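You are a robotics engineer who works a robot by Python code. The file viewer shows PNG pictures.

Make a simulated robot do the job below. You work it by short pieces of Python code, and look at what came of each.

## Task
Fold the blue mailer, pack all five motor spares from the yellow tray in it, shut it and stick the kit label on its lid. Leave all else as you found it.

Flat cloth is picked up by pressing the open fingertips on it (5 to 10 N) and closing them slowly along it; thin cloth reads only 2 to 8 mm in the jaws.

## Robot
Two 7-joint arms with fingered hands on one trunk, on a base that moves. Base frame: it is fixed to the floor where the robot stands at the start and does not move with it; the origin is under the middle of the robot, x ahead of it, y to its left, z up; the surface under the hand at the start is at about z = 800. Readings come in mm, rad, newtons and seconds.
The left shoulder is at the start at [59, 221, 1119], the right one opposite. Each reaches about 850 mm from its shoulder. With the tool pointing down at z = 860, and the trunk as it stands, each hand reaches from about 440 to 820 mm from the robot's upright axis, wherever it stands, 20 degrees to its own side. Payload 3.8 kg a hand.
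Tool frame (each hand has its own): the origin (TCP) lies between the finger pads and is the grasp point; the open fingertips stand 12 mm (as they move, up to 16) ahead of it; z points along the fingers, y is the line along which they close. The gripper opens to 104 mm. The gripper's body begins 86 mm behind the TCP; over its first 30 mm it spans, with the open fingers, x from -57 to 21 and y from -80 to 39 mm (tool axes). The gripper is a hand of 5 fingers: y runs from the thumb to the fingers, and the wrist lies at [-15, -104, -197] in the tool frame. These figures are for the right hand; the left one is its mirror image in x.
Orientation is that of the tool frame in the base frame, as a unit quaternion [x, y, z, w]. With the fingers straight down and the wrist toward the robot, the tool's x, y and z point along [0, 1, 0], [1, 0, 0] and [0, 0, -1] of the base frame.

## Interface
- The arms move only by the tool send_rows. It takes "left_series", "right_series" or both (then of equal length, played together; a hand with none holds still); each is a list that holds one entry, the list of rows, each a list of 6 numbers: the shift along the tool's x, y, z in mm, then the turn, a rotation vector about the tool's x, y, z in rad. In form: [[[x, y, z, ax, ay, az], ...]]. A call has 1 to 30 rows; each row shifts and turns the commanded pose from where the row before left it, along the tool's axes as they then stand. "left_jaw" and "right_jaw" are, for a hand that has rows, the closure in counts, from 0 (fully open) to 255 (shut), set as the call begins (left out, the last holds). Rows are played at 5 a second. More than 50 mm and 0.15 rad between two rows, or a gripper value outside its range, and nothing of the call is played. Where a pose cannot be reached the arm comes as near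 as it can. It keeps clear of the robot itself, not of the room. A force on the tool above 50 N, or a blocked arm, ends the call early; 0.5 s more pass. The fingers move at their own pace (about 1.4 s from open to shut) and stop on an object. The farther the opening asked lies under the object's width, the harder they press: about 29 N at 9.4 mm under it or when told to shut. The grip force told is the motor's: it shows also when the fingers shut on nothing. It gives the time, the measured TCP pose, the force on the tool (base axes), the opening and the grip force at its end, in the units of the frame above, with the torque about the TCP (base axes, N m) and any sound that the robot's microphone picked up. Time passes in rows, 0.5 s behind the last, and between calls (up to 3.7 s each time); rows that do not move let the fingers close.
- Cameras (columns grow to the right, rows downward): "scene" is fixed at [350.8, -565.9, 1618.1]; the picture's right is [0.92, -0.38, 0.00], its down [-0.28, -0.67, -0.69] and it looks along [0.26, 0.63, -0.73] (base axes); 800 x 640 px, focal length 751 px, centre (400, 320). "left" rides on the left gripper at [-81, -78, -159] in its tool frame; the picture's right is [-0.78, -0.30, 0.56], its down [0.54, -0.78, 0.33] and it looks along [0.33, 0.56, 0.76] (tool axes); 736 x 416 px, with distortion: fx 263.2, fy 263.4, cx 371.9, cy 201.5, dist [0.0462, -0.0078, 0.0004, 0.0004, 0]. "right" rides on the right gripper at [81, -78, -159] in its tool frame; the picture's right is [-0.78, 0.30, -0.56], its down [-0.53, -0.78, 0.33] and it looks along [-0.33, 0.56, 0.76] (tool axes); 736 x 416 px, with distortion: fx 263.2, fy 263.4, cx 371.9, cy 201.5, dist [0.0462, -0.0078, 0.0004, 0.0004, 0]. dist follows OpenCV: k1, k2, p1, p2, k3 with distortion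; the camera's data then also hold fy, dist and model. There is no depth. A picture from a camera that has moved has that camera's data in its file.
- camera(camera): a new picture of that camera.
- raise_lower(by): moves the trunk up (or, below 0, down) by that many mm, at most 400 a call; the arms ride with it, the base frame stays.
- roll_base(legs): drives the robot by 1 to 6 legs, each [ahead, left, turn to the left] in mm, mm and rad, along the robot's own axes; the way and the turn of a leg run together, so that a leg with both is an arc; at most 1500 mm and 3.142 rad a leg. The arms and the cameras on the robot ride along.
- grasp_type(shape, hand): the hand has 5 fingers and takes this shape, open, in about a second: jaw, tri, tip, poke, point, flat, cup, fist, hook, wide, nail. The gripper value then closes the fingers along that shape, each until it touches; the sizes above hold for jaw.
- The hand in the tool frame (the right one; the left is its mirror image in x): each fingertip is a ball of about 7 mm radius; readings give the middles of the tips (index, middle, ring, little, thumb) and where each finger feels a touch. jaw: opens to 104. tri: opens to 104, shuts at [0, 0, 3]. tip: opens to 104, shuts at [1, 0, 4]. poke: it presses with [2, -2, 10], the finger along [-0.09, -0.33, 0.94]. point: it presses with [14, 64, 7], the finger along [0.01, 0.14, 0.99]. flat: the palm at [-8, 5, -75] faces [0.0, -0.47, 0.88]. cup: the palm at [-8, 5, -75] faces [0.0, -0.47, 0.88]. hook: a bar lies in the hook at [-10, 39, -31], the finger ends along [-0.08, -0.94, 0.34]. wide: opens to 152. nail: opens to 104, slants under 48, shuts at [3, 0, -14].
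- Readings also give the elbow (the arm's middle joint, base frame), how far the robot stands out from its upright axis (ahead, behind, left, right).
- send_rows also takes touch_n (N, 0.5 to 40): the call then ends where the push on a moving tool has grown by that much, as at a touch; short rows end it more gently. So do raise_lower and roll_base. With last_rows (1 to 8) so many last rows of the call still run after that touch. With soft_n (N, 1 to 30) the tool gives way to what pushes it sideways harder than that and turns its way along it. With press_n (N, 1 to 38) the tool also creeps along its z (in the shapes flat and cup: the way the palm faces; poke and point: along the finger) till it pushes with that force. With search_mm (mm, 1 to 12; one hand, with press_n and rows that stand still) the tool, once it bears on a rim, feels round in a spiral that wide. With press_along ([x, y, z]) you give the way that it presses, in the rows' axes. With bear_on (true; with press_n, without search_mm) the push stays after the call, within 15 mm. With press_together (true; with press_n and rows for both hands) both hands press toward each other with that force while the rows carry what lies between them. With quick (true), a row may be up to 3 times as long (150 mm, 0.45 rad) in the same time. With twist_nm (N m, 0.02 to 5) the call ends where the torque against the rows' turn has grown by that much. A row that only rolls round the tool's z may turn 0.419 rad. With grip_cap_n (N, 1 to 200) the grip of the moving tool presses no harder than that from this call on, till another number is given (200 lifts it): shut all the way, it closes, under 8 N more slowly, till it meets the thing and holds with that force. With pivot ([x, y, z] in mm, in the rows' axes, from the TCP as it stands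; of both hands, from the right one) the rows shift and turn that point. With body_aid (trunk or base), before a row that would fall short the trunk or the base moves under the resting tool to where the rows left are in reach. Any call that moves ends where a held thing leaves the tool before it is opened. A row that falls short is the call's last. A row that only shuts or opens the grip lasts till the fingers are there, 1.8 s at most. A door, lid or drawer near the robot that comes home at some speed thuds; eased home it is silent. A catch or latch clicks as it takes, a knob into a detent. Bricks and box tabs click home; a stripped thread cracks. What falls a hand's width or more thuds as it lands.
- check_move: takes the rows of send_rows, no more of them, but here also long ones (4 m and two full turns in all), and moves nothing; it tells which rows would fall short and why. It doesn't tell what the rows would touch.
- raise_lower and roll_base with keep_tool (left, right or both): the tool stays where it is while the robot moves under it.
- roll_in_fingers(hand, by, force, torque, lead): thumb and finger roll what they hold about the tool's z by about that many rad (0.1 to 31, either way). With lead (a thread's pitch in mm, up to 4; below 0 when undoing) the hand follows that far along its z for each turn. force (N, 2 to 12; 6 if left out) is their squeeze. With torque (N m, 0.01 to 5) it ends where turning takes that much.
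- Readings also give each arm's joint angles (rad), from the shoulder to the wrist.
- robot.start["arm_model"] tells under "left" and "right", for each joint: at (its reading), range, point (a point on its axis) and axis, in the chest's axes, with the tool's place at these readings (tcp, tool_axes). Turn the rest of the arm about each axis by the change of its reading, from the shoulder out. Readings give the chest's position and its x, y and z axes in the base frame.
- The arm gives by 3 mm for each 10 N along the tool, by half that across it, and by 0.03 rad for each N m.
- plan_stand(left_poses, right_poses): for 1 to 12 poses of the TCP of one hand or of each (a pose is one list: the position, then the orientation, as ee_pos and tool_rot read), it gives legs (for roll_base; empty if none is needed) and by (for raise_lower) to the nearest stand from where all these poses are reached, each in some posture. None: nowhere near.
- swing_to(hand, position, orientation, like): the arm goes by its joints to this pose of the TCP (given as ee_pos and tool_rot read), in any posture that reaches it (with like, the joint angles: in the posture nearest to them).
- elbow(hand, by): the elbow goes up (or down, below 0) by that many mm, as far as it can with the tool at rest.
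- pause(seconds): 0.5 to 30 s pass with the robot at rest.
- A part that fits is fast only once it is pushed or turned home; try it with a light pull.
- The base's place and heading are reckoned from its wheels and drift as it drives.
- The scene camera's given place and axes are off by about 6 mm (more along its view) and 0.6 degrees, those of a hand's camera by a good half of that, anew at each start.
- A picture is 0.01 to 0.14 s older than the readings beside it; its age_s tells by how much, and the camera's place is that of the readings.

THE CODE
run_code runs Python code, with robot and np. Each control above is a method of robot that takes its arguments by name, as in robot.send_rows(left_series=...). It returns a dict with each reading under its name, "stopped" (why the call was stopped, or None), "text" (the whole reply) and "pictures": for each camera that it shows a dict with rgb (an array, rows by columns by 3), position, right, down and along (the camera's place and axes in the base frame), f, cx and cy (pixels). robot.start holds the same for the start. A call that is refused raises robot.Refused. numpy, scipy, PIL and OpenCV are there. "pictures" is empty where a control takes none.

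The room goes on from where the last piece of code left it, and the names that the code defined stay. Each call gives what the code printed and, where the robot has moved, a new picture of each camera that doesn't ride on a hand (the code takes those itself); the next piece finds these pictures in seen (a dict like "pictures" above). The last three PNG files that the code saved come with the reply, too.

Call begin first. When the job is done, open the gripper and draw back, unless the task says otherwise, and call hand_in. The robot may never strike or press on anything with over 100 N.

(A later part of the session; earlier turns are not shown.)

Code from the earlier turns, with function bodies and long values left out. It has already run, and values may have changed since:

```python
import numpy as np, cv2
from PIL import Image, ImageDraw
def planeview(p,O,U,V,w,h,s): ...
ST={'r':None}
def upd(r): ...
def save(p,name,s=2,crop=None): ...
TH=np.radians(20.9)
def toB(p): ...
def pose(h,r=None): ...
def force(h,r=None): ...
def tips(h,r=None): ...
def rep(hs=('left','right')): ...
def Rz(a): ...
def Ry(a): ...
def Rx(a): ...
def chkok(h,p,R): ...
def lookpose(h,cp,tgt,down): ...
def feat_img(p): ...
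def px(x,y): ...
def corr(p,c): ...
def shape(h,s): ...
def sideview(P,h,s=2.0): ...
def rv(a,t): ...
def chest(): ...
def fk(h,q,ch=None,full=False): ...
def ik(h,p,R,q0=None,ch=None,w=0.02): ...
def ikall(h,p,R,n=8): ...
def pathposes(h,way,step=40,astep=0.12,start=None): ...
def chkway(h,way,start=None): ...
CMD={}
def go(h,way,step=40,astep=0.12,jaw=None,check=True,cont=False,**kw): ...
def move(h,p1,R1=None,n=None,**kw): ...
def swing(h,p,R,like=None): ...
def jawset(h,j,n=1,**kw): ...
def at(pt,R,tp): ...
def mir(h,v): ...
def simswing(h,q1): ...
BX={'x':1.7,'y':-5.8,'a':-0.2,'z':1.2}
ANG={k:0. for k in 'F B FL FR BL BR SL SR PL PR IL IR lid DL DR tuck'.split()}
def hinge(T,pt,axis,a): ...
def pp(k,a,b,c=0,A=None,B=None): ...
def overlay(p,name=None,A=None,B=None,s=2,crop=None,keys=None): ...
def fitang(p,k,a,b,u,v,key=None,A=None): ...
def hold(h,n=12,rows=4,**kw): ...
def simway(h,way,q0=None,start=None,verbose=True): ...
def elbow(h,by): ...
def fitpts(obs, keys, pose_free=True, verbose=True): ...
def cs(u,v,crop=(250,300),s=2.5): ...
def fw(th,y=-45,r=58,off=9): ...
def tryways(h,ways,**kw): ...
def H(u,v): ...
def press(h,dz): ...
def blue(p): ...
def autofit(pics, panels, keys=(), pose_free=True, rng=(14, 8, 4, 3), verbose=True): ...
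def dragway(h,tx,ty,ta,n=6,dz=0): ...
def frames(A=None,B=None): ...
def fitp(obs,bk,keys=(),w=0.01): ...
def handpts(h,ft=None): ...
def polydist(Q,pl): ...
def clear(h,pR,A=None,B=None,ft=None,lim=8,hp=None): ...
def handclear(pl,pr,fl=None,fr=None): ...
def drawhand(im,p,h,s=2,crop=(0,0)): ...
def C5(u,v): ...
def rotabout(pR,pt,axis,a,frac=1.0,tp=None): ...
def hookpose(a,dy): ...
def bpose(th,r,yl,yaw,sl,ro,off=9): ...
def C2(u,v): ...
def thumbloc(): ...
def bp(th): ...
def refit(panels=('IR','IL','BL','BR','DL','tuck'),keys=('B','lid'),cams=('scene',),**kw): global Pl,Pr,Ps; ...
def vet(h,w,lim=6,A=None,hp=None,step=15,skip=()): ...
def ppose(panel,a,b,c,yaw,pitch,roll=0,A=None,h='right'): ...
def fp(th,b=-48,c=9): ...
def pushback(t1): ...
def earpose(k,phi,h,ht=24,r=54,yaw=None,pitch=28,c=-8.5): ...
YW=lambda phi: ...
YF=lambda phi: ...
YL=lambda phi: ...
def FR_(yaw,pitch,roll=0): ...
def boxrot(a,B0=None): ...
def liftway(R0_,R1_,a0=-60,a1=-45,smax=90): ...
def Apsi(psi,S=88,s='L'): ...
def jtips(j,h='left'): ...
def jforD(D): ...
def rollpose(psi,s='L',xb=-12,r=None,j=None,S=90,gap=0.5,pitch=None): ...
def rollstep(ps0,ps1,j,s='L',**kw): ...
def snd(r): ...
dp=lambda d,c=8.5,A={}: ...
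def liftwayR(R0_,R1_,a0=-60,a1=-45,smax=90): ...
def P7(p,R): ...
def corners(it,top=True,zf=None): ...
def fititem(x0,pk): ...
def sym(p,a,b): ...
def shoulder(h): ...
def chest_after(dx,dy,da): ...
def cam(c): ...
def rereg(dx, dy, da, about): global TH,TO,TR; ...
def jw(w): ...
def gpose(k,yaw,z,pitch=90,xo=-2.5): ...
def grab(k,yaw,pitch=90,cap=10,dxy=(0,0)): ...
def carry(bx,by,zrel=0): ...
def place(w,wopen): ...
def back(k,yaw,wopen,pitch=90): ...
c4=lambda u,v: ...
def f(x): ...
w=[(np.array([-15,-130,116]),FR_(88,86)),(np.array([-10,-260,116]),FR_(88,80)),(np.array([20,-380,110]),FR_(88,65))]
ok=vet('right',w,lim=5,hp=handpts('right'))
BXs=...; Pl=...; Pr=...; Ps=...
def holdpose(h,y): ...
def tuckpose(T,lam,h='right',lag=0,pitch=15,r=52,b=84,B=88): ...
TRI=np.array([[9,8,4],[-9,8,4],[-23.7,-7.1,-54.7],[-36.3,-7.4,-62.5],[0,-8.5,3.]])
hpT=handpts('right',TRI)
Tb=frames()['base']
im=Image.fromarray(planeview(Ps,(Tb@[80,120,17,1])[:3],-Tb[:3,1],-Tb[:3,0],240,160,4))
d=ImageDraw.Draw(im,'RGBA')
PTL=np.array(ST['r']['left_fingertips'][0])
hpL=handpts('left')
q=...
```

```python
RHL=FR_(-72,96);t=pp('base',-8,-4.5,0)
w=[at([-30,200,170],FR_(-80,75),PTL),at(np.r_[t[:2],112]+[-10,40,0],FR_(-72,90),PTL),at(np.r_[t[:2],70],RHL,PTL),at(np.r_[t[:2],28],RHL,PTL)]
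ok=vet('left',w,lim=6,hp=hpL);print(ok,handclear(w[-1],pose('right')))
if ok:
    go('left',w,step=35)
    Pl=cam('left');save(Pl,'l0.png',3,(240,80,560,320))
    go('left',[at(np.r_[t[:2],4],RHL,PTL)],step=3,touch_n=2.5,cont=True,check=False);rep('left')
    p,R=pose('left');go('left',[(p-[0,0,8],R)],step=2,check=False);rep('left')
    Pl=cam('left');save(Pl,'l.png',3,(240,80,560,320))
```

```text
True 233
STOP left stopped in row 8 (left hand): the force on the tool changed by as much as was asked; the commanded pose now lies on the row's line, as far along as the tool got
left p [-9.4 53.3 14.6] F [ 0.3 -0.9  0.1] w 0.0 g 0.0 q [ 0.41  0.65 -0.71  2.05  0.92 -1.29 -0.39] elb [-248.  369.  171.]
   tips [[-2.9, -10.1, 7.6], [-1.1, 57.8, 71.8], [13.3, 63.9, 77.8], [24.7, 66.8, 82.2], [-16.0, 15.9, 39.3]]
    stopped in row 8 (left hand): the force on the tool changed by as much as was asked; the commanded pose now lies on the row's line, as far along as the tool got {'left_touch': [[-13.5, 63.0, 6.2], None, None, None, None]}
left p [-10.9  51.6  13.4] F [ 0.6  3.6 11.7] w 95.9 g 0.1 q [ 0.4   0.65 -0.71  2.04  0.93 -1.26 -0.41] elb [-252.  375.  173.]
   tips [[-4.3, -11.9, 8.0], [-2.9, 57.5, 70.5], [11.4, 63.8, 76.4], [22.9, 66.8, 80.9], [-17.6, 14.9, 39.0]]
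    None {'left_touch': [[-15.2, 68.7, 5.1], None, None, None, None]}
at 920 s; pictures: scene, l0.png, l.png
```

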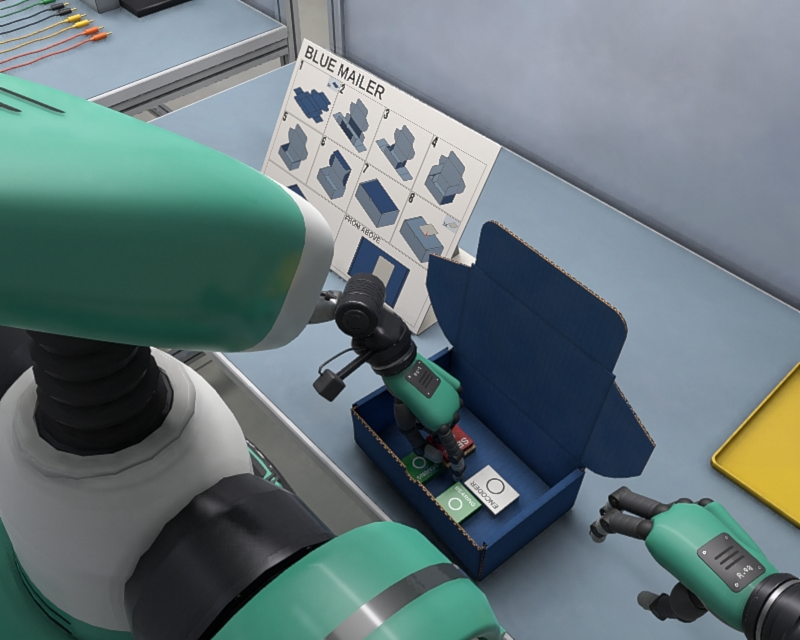

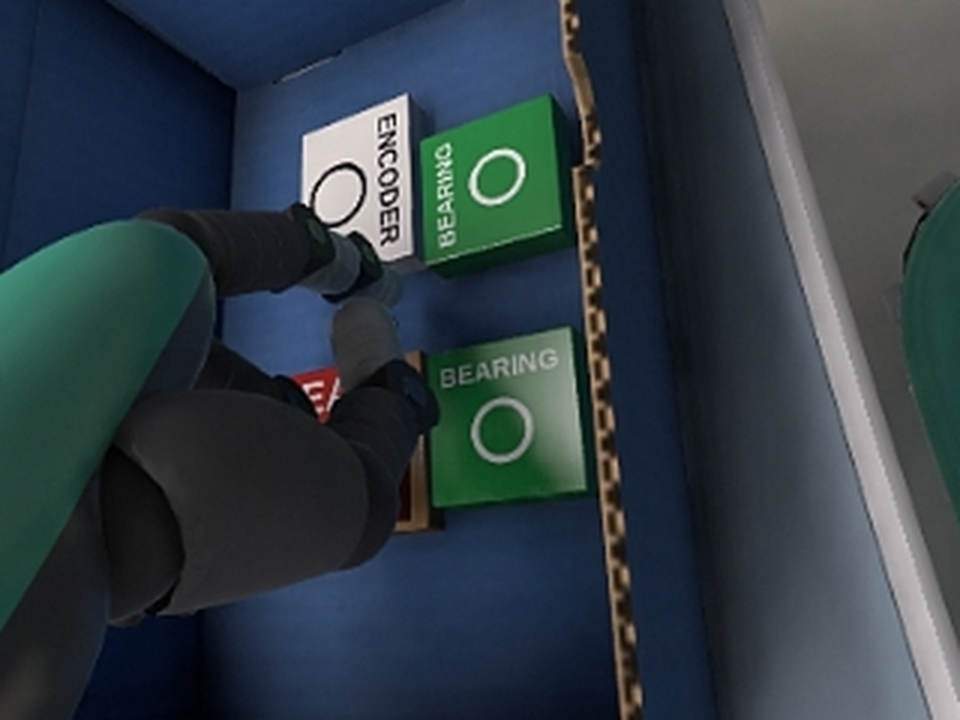

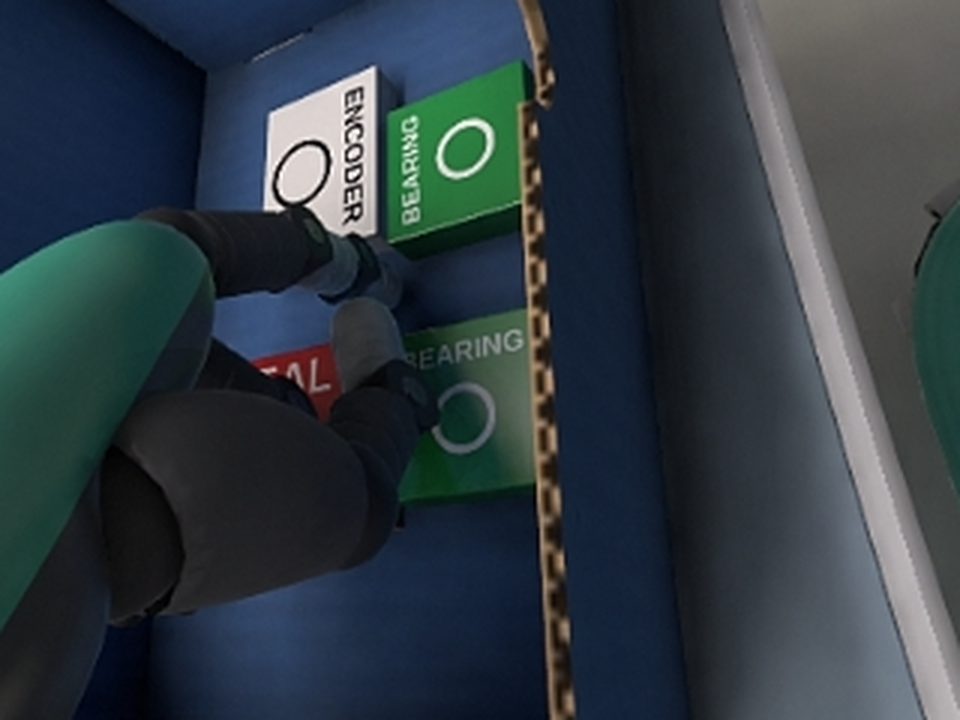

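```python
go('left',[(CMD['left'][0]-[0,0,3.5],CMD['left'][1])],step=2,check=False,cont=True);print(force('left'))
g0,A0=tuckpose(0,ANG['lid'],B=ANG['B'])
zc=g0[1][:,2]
w=[(g0[0]-zc*130+[-50,0,-20],g0[1]),(g0[0]-zc*60,g0[1]),(g0[0]-zc*28,g0[1])]
jawset('right',jw(34),1);hp_=handpts('right')
ok=vet('right',w+[g0],lim=5,hp=hp_);print(ok,chkway('right',w+[g0]+[tuckpose(T,0,lag=15)[0] for T in(25,50,75,103)]))
if ok:
    go('right',w+[g0],step=30);rep()
    Pr=cam('right');overlay(Pr,'r.png');Ps=cam('scene');overlay(Ps,'s.png',crop=(300,150,800,590))
```

```text
[-1.9  6.7 17.8]
True (True, 'every row is in reach')
left p [-7.8 53.2 12.2] F [-1.1  5.2 14.9] w 0.0 g 0.1 q [ 0.39  0.66 -0.7   2.05  0.94 -1.25 -0.42] elb [-250.  377.  169.]
   tips [[-1.0, -11.6, 8.2], [-0.0, 59.8, 69.3], [14.3, 66.1, 75.2], [25.7, 69.2, 79.6], [-14.7, 16.8, 38.2]]
right p [  94.8 -100.9  285.2] F [-0.6  0.4  0.4] w 33.6 g 0.2 q [ 1.71  1.36 -1.82  2.2   1.33 -0.08  1.6 ] elb [-257. -510.  390.]
   tips [[120.5, -97.0, 289.7], [119.3, -101.9, 273.3], [82.5, -159.9, 275.7], [79.0, -169.3, 267.2], [70.0, -96.3, 286.3]]
    None {'left_touch': [[-15.5, 68.5, 4.6], None, None, None, None]}
at 928 s; pictures: scene, r.png, s.png
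```

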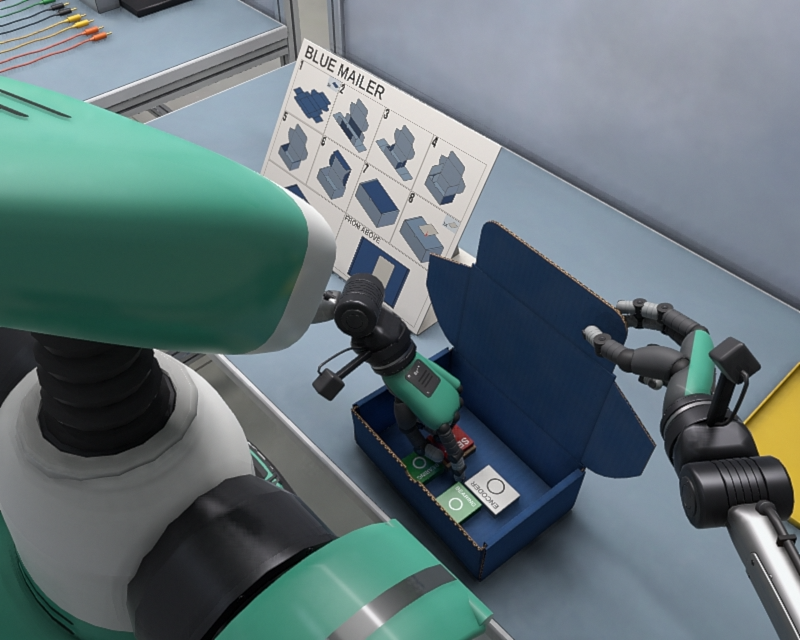

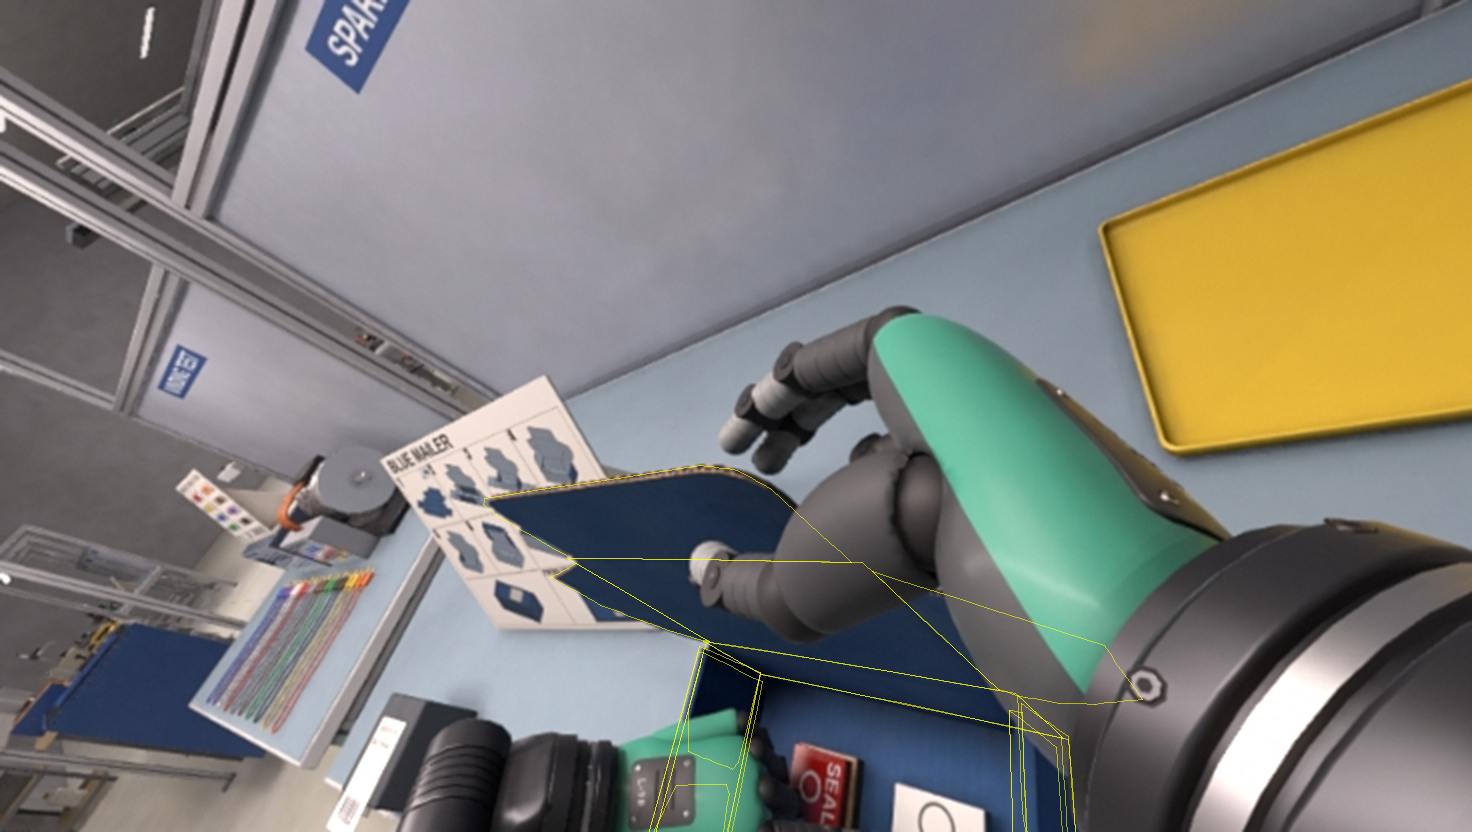

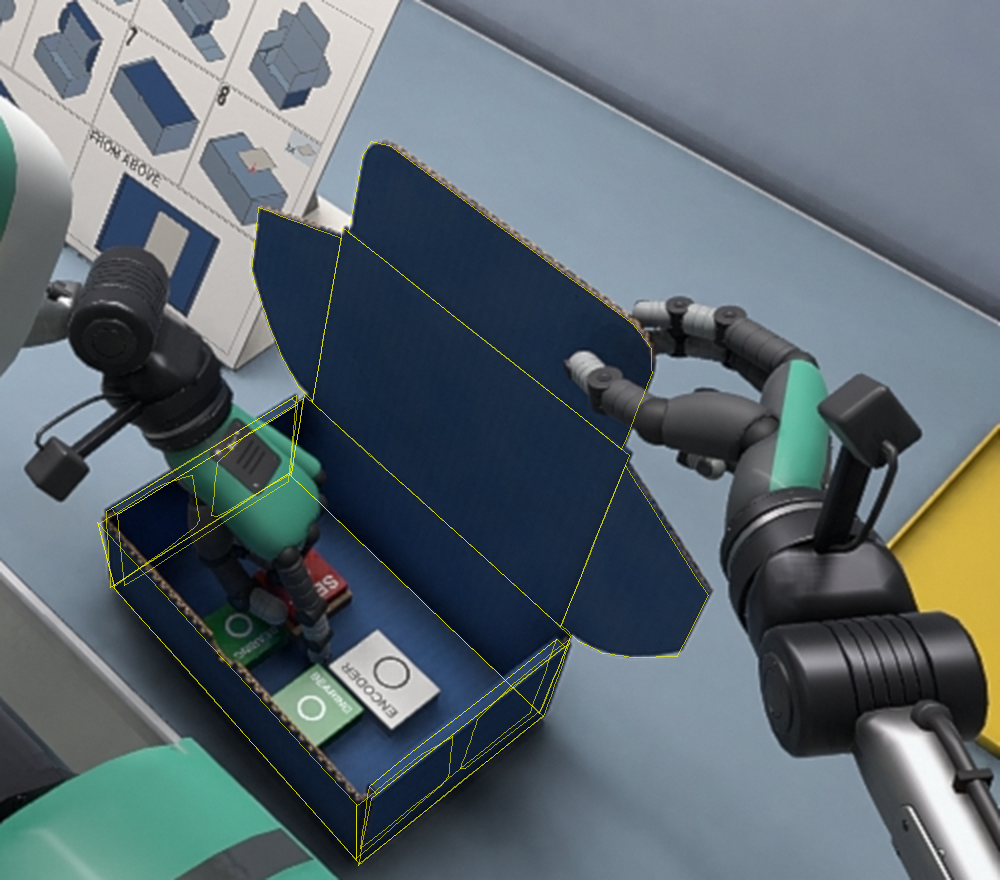

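```python
r=jawset('right',255,4,grip_cap_n=26);print(r['right_width'],r['right_grasp_force'],force('right'),r.get('right_touch'))
w=[tuckpose(T,-0.5,lag=min(12,6+T*0.5),B=86)[0] for T in range(0,51,5)]
go('right',w,step=6,astep=0.07,cont=True,check=False);rep()
Ps=cam('scene');ANG.update(tuck=50)
autofit([Ps],['DL','DR','tuck'],['B','lid','tuck'],pose_free=False,rng=(10,6,4,3))
overlay(Ps,'s.png',crop=(300,150,800,590));Pr=cam('right');overlay(Pr,'r.png')
```

```text
0.2 26.0 [-0.2  0.4  0.1] [[10.5, -1.1, 3.9], [-6.8, -0.6, 1.8], None, None, [1.2, -3.9, 3.2]]
left p [-7.6 50.9 12.1] F [ 0.4  0.1 16.1] w 0.0 g 0.1 q [ 0.39  0.65 -0.7   2.04  0.94 -1.24 -0.42] elb [-252.  372.  171.]
   tips [[-0.9, -13.3, 7.6], [-0.0, 57.5, 69.2], [14.3, 63.8, 75.1], [25.7, 67.0, 79.7], [-14.4, 14.4, 38.1]]
right p [ 51.6 -98.8 270.1] F [-1.6  0.1  4.7] w 0.2 g 26.0 q [-0.03  0.81 -0.24  2.11 -0.08  0.46  1.52] elb [-343. -438.  187.]
   tips [[48.5, -90.6, 280.1], [60.6, -100.3, 268.2], [48.6, -168.6, 262.6], [56.1, -177.8, 255.8], [46.8, -95.9, 265.0]]
    None {'left_touch': [[-15.5, 68.3, 4.3], None, None, None, None], 'right_touch': [[10.9, 3.1, 4.7], [-8.0, -0.8, 2.5], None, None, [0.7, -2.8, 3.3]]}
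{'x': 3.6, 'y': -6.9, 'a': -5.0, 'z': 1.2, 'p': 0.0, 'r': 0.0} {'B': 85.3, 'lid': 1.4, 'tuck': 45.5} n [96] med 0.05
at 936 s; pictures: scene, s.png, r.png
```

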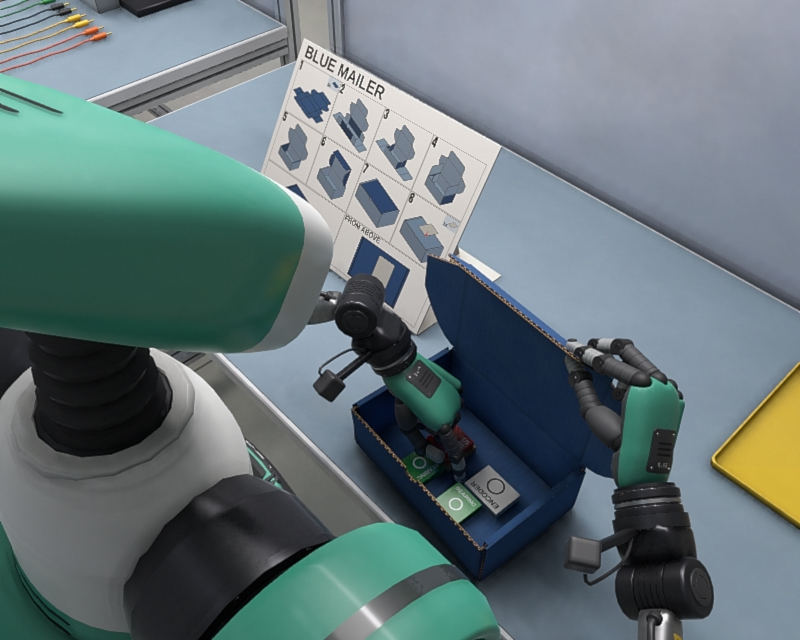

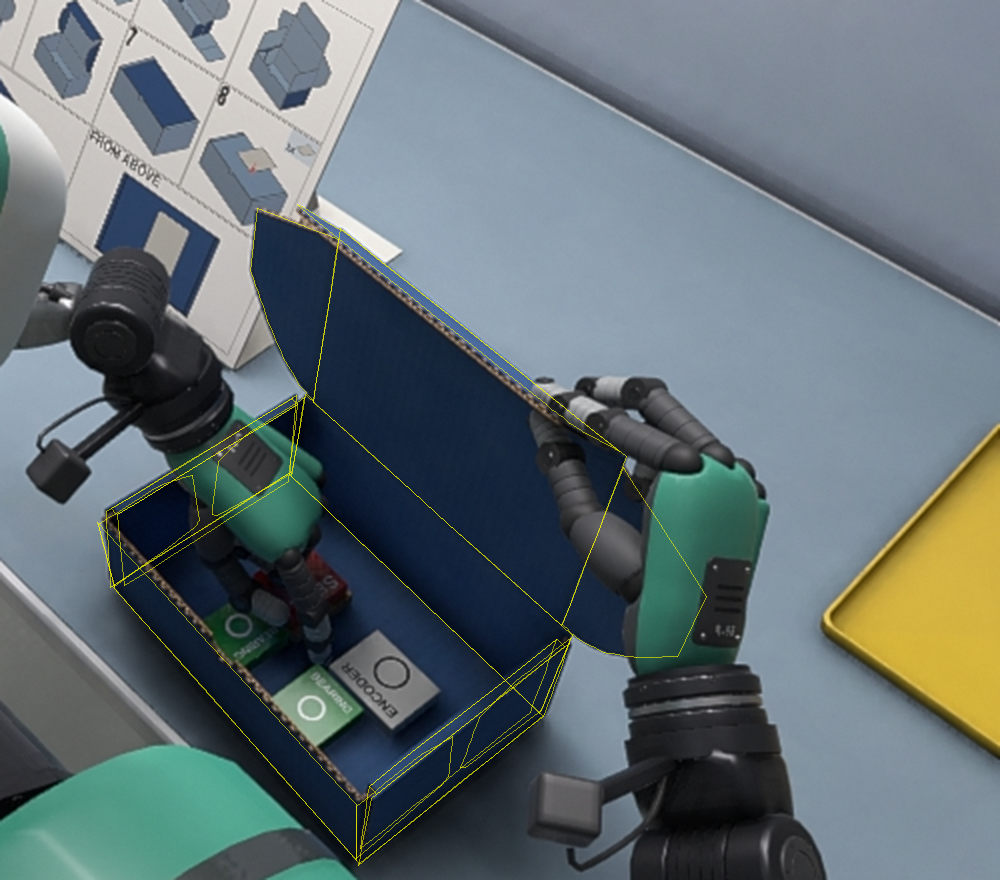

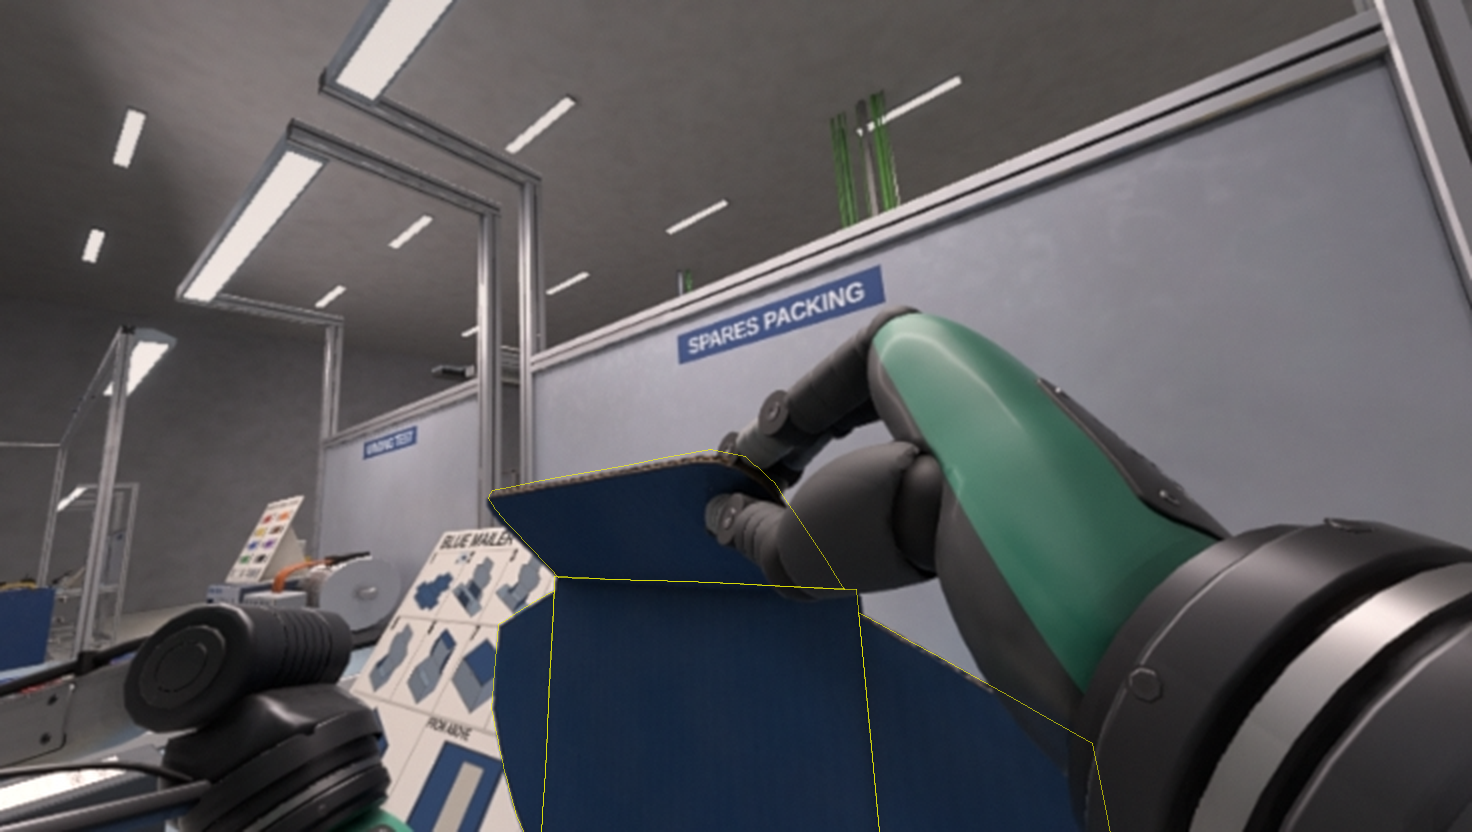

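```python
w=[tuckpose(T,-0.5,lag=12,B=86)[0] for T in range(55,101,5)]
go('right',w,step=6,astep=0.07,cont=True,check=False);rep('right')
Ps=cam('scene');Pr=cam('right');ANG.update(tuck=97)
autofit([Ps,Pr],['DL','DR','tuck'],['B','lid','tuck'],pose_free=False,rng=(10,6,4,3))
overlay(Pr,'r0.png')
go('right',[tuckpose(T,-0.5,lag=lg,B=86)[0] for T,lg in((94,8),(86,4),(78,1),(72,0))],step=8,astep=0.08,cont=True,check=False);print(force('right'))
jawset('right',jw(34),3)
p,R=CMD['right'];go('right',[(p-R[:,2]*40,R),(p-R[:,2]*110,R)],step=20,cont=True)
Ps=cam('scene');Pr=cam('right');ANG.update(tuck=70)
autofit([Ps,Pr],['DL','DR','tuck'],['B','lid','tuck'],pose_free=False,rng=(10,6,4,3))
overlay(Ps,'s.png',crop=(300,150,800,590));overlay(Pr,'r.png');rep()
```

```text
right p [ 36.6 -95.5 224.8] F [-1.6 -1.5 -0.4] w 0.2 g 25.8 q [ 0.16  0.53 -0.29  1.65 -0.31  1.27  0.92] elb [-300. -370.  143.]
   tips [[28.3, -87.1, 226.6], [44.9, -95.8, 229.8], [38.6, -165.8, 222.7], [48.3, -175.1, 224.6], [40.4, -92.5, 217.2]]
    None {'left_touch': [[-15.3, 67.4, 5.5], None, None, None, None], 'right_touch': [[10.0, 0.6, 4.3], [-8.2, -1.5, 1.8], None, None, [-1.0, -4.0, 3.3]]}
{'x': 3.6, 'y': -6.9, 'a': -5.0, 'z': 1.2, 'p': 0.0, 'r': 0.0} {'B': 85.4, 'lid': 0.3, 'tuck': 104.2} n [73, 87] med 0.47
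[-1.4 -0.2  0. ]
{'x': 3.6, 'y': -6.8, 'a': -5.0, 'z': 1.2, 'p': 0.0, 'r': 0.0} {'B': 85.1, 'lid': 0.1, 'tuck': 68.6} n [137, 96] med 0.57
left p [-8.4 50.7 12.4] F [-0.2  1.4 15.7] w 0.0 g 0.0 q [ 0.39  0.65 -0.7   2.04  0.94 -1.24 -0.42] elb [-252.  372.  171.]
   tips [[-2.4, -13.3, 8.5], [-0.7, 57.4, 69.5], [13.6, 63.7, 75.4], [25.0, 66.8, 79.9], [-15.2, 14.3, 38.4]]
right p [   6.5 -199.3  262.2] F [-0.5  0.7 -1. ] w 35.1 g 0.0 q [-0.37  0.88  0.12  2.04  0.01  0.87  1.42] elb [-404. -458.  220.]
   tips [[10.6, -193.8, 286.7], [24.1, -199.8, 280.8], [8.2, -259.7, 251.6], [15.4, -269.2, 247.6], [-2.5, -195.3, 237.3]]
    None {'left_touch': [[-15.0, 68.4, 5.2], None, None, None, None]}
at 946 s; pictures: scene, r0.png, s.png, r.png
```

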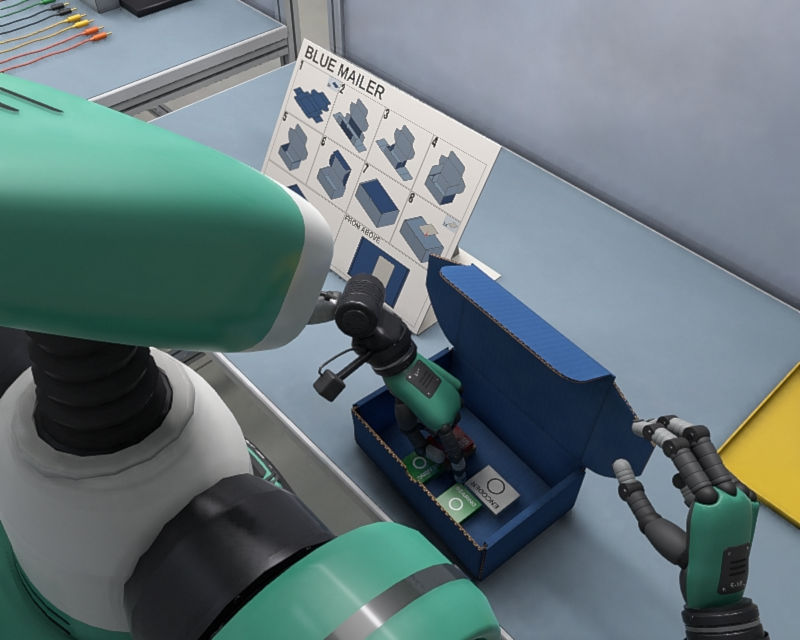

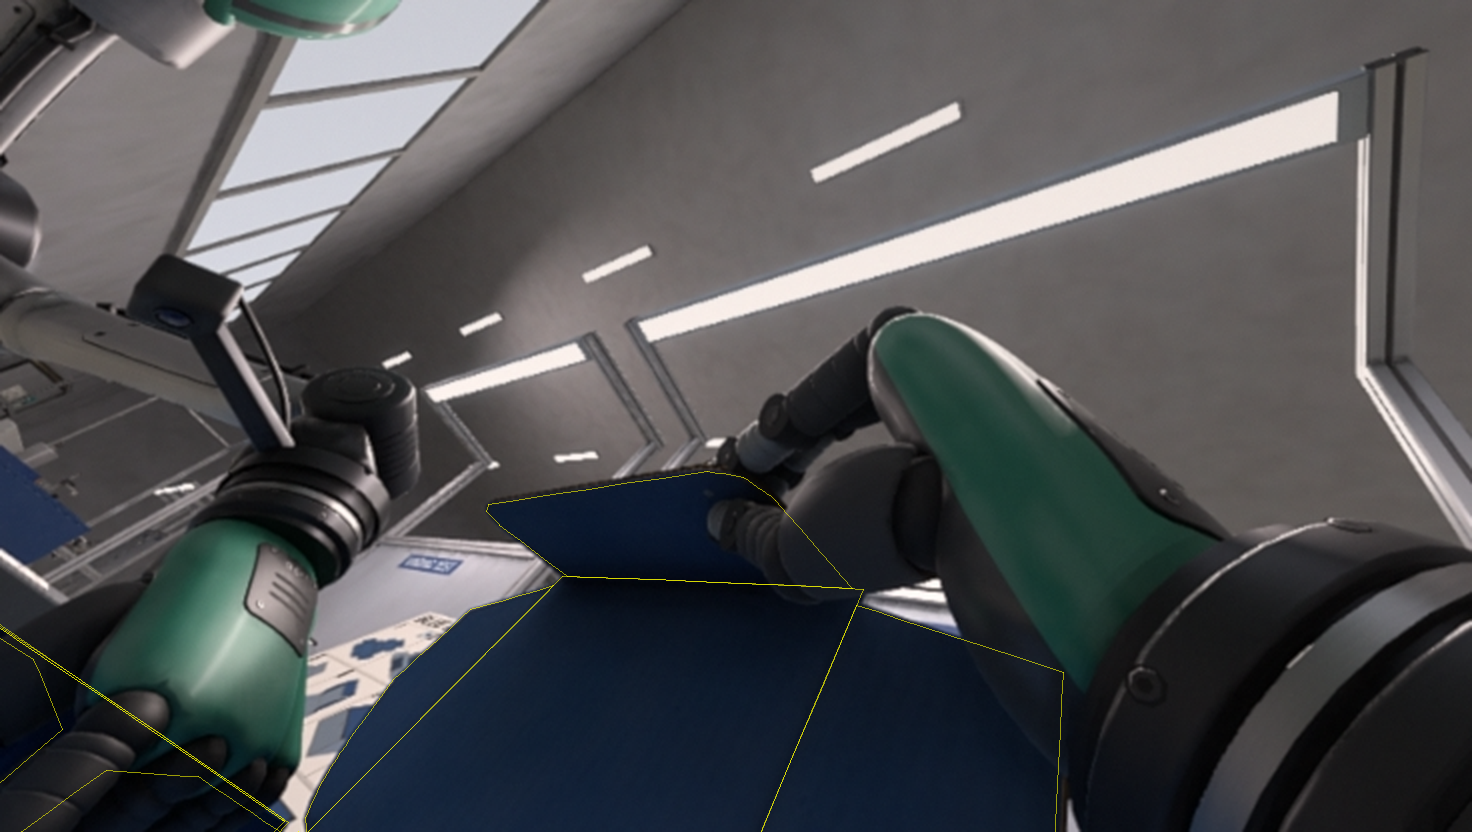

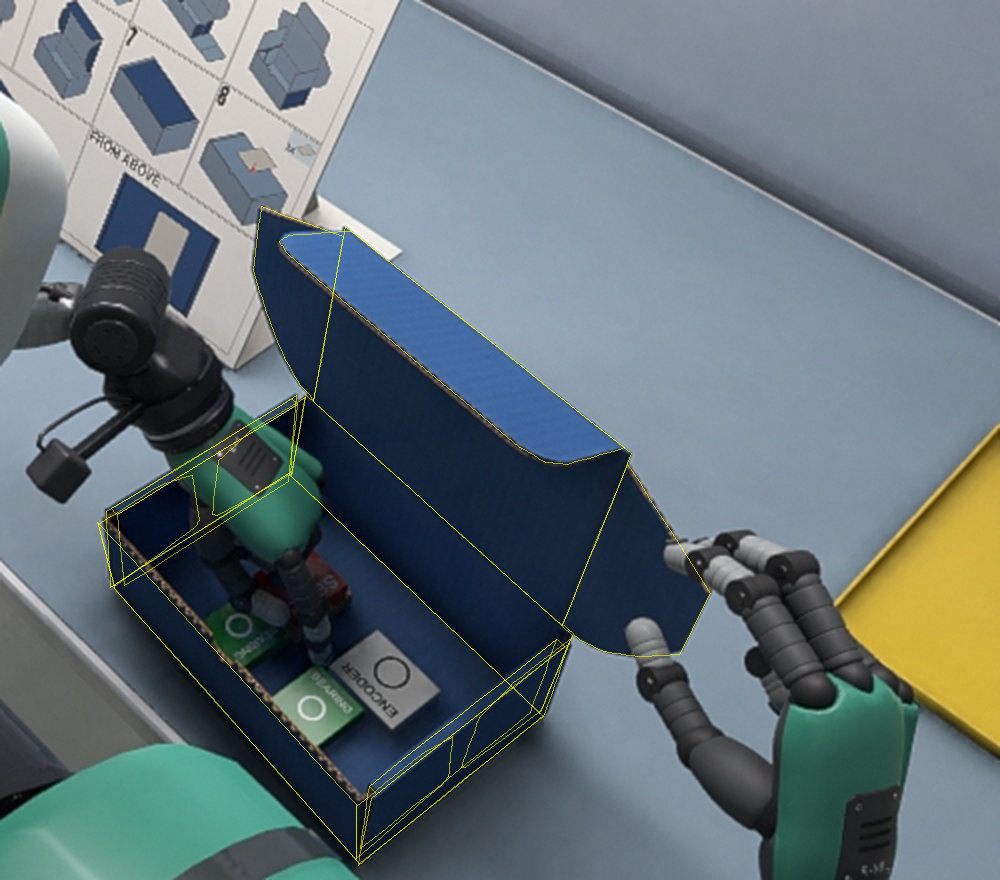

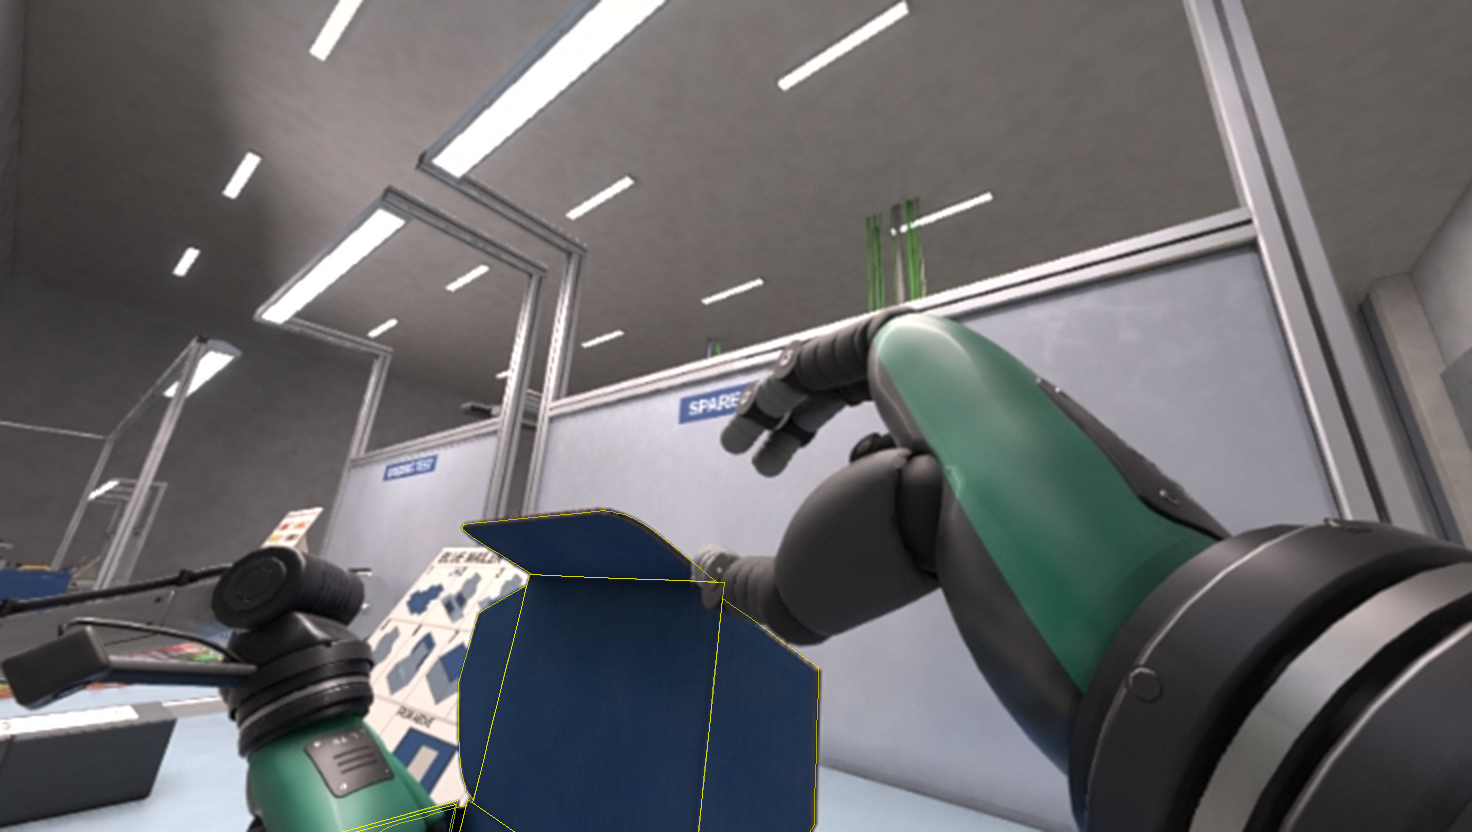

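```python
p,R=pose('right');go('right',[(np.array([10,-300,150]),FR_(85,35))]);shape('right','point')
PTR=np.array(ST['r']['right_fingertips'][0]);hpR=handpts('right')
def dustA(D,s): return {'D'+s:D,'B':float(np.interp(D,[0,25],[85.2,89])),'lid':float(np.interp(D,[0,25,60,90],[0,6,5,1]))}
def dustpose(D,s,c=-8.5,A=None,a=70,b=53):
    m=1 if s=='L' else -1;A=A or dustA(D,s)
    yaw=BX['a']-m*float(np.interp(D,[0,50,108],[93,88,75]))
    return at(pp('D'+s,a,b*m,c,A=A),FR_(yaw,32),PTL if m>0 else PTR)
A0={'DR':ANG['DR']};d0=dustpose(8,'R',c=-16,A=A0)
w=[(d0[0]+[0,-75,0],d0[1]),(d0[0]+[0,-40,0],d0[1]),d0]
ok=vet('right',w,lim=4,hp=hpR);print(ok)
Ds=list(range(12,109,8))
for D in Ds[::2]: print(D,clear('right',dustpose(D,'R'),A=dustA(D,'R'),lim=6,hp=hpR),clear('left',pose('left'),A=dustA(D,'R'),lim=20))
ok2=chkway('right',w+[dustpose(D,'R') for D in Ds[::2]]);print(ok2)
if ok and ok2[0]:
    go('right',w);go('right',[dustpose(D,'R') for D in Ds if D<=60],step=8,cont=True);rep()
    ANG.update(dustA(60,'R'));Ps=cam('scene');Pr=cam('right')
    autofit([Ps,Pr],['DL','DR','tuck'],['B','lid','tuck','DR'],pose_free=False,rng=(12,6,4,3))
    overlay(Ps,'s.png',crop=(300,150,800,590));overlay(Pr,'r.png')
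```

```text
True
12 {'idx-DR': 0} {'idx-base': -2, 'idx-table': 0}
28 {'idx-DR': 0} {'idx-base': -2, 'idx-table': 0}
44 {'idx-DR': 0} {'idx-base': -2, 'idx-table': 0}
60 {'idx-DR': 0} {'idx-base': -2, 'idx-table': 0}
76 {'idx-DR': 0} {'idx-base': -2, 'idx-table': 0}
92 {'idx-DR': 0} {'idx-base': -2, 'idx-table': 0}
108 {'idx-DR': 0} {'idx-base': -2, 'idx-table': 0}
(True, 'every row is in reach')
left p [-8.4 50.7 12.1] F [ 0.   0.9 14.8] w 95.9 g 0.1 q [ 0.39  0.65 -0.7   2.04  0.94 -1.24 -0.42] elb [-252.  372.  171.]
   tips [[-1.4, -13.8, 9.3], [-0.6, 57.4, 69.1], [13.7, 63.7, 75.0], [25.1, 66.8, 79.5], [-15.1, 14.3, 38.2]]
right p [  31.8 -189.6   89.6] F [ 0.9 -1.9 -0.8] w 96.1 g 0.1 q [ 0.17  0.84 -0.33  1.5  -0.57  1.27  1.31] elb [-304. -442.  198.]
   tips [[23.4, -154.2, 141.5], [32.9, -242.2, 114.1], [47.6, -250.8, 115.2], [58.5, -257.1, 116.5], [12.7, -192.7, 129.7]]
    None {'left_touch': [[-14.9, 68.3, 5.8], None, None, None, None], 'right_touch': [[18.8, 67.1, 7.2], None, None, None, None]}
{'x': 3.6, 'y': -6.8, 'a': -5.0, 'z': 1.2, 'p': 0.0, 'r': 0.0} {'B': 90.2, 'lid': 6.1, 'tuck': 68.3, 'DR': 57.5} n [125, 118] med 0.49
at 954 s; pictures: scene, s.png, r.png
```

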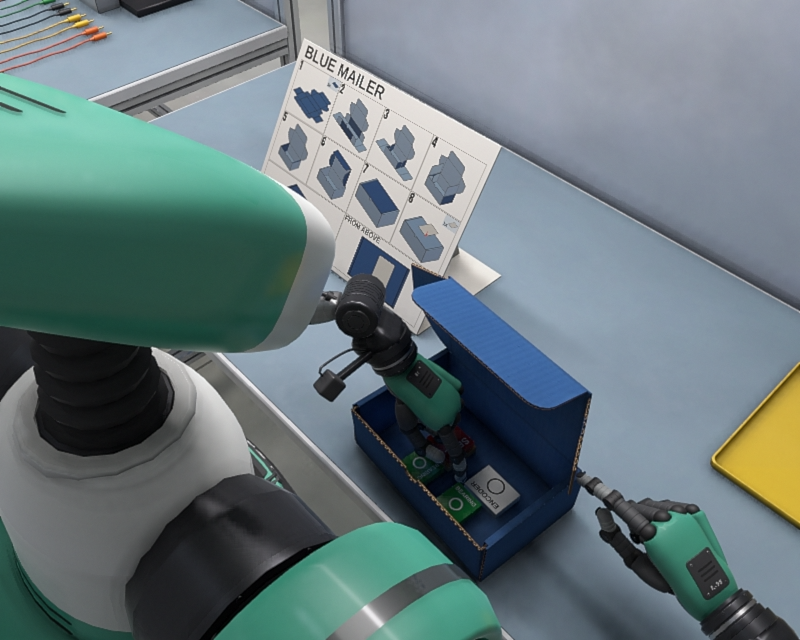

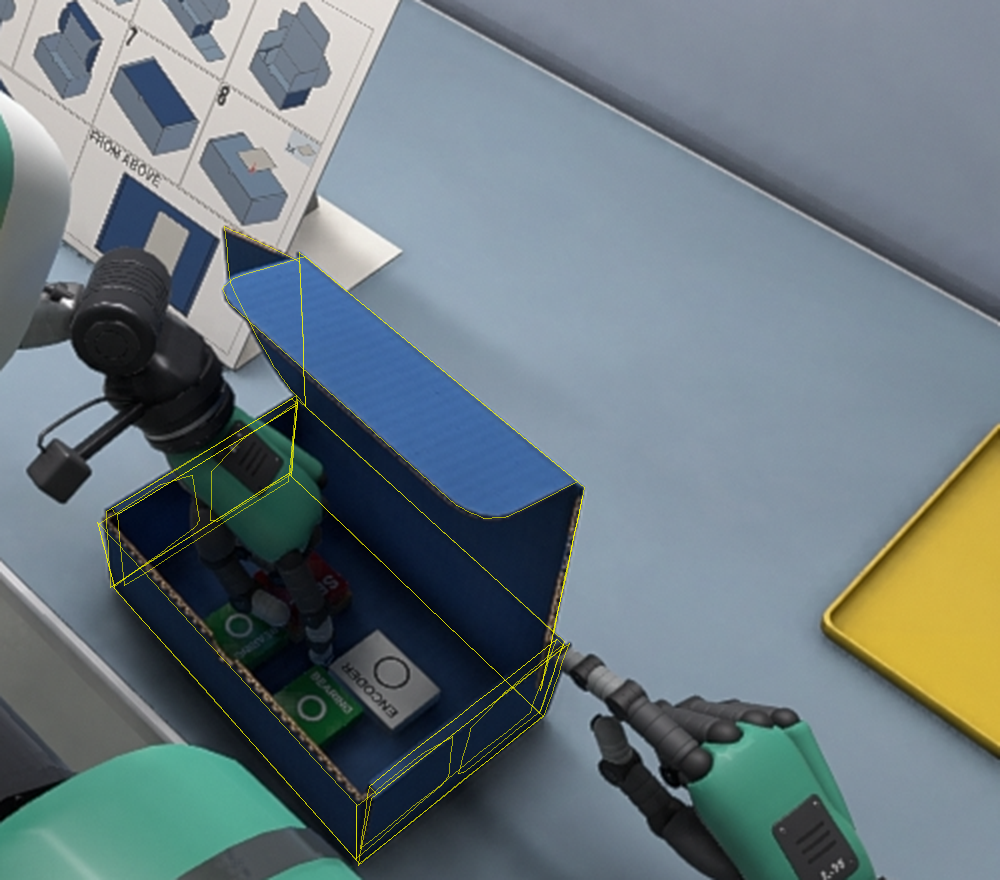

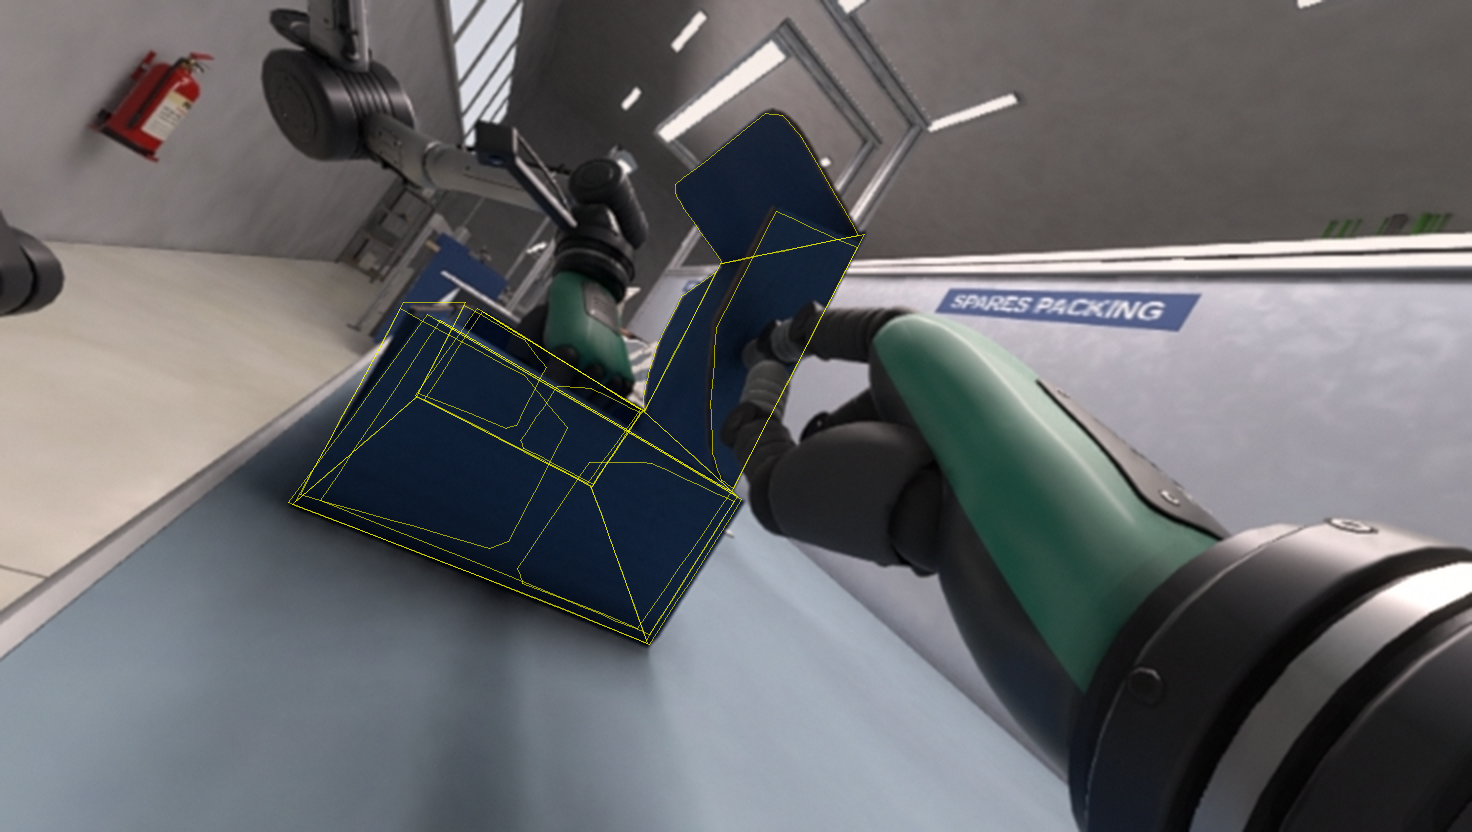

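```python
def dustA(D,s): return {'D'+s:D,'B':float(np.interp(D,[0,25],[85.2,90])),'lid':float(np.interp(D,[0,25,60,90,118],[0,6,6,3,1]))}
go('right',[dustpose(D,'R') for D in(68,76,84,92,100,106,112,118)],step=8,cont=True);rep('right')
ANG.update(dustA(117,'R'));Ps=cam('scene');Pr=cam('right');Pl=cam('left')
autofit([Ps,Pr,Pl],['DL','DR','tuck'],['B','lid','tuck','DR'],pose_free=False,rng=(12,6,4,3))
overlay(Pr,'r0.png')
go('right',[dustpose(D,'R',A={'DR':D,'B':90,'lid':2}) for D in(108,98,88,78,70)],step=10,cont=True)
p,R=CMD['right'];go('right',[(p+[-40,-60,0],R)],cont=True)
ANG.update(DR=83);Ps=cam('scene');Pr=cam('right');Pl=cam('left')
autofit([Ps,Pr,Pl],['DL','DR','tuck'],['B','lid','tuck','DR'],pose_free=False,rng=(12,6,4,3))
overlay(Ps,'s.png',crop=(400,250,700,550),s=3);overlay(Pr,'r.png')
```

```text
right p [  22.4 -138.4   90. ] F [-0.1 -2.1  1.3] w 0.3 g 0.1 q [-0.04  0.83 -0.28  1.77 -0.57  0.92  1.26] elb [-345. -437.  191.]
   tips [[20.5, -102.0, 141.9], [13.6, -190.3, 114.5], [26.5, -201.4, 115.7], [36.1, -209.7, 117.0], [2.9, -137.9, 130.0]]
    None {'left_touch': [[-14.5, 67.9, 4.7], None, None, None, None], 'right_touch': [[10.9, 69.4, 4.7], None, None, None, None]}
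{'x': 3.6, 'y': -6.8, 'a': -5.0, 'z': 1.2, 'p': 0.0, 'r': 0.0} {'B': 90.7, 'lid': 1.9, 'tuck': 67.2, 'DR': 120.6} n [157, 92, 7] med 0.51
{'x': 3.6, 'y': -6.8, 'a': -5.2, 'z': 1.2, 'p': 0.0, 'r': 0.0} {'B': 91.6, 'lid': -0.7, 'tuck': 68.3, 'DR': 77.1} n [144, 125, 6] med 0.49
at 959 s; pictures: scene, r0.png, s.png, r.png
```

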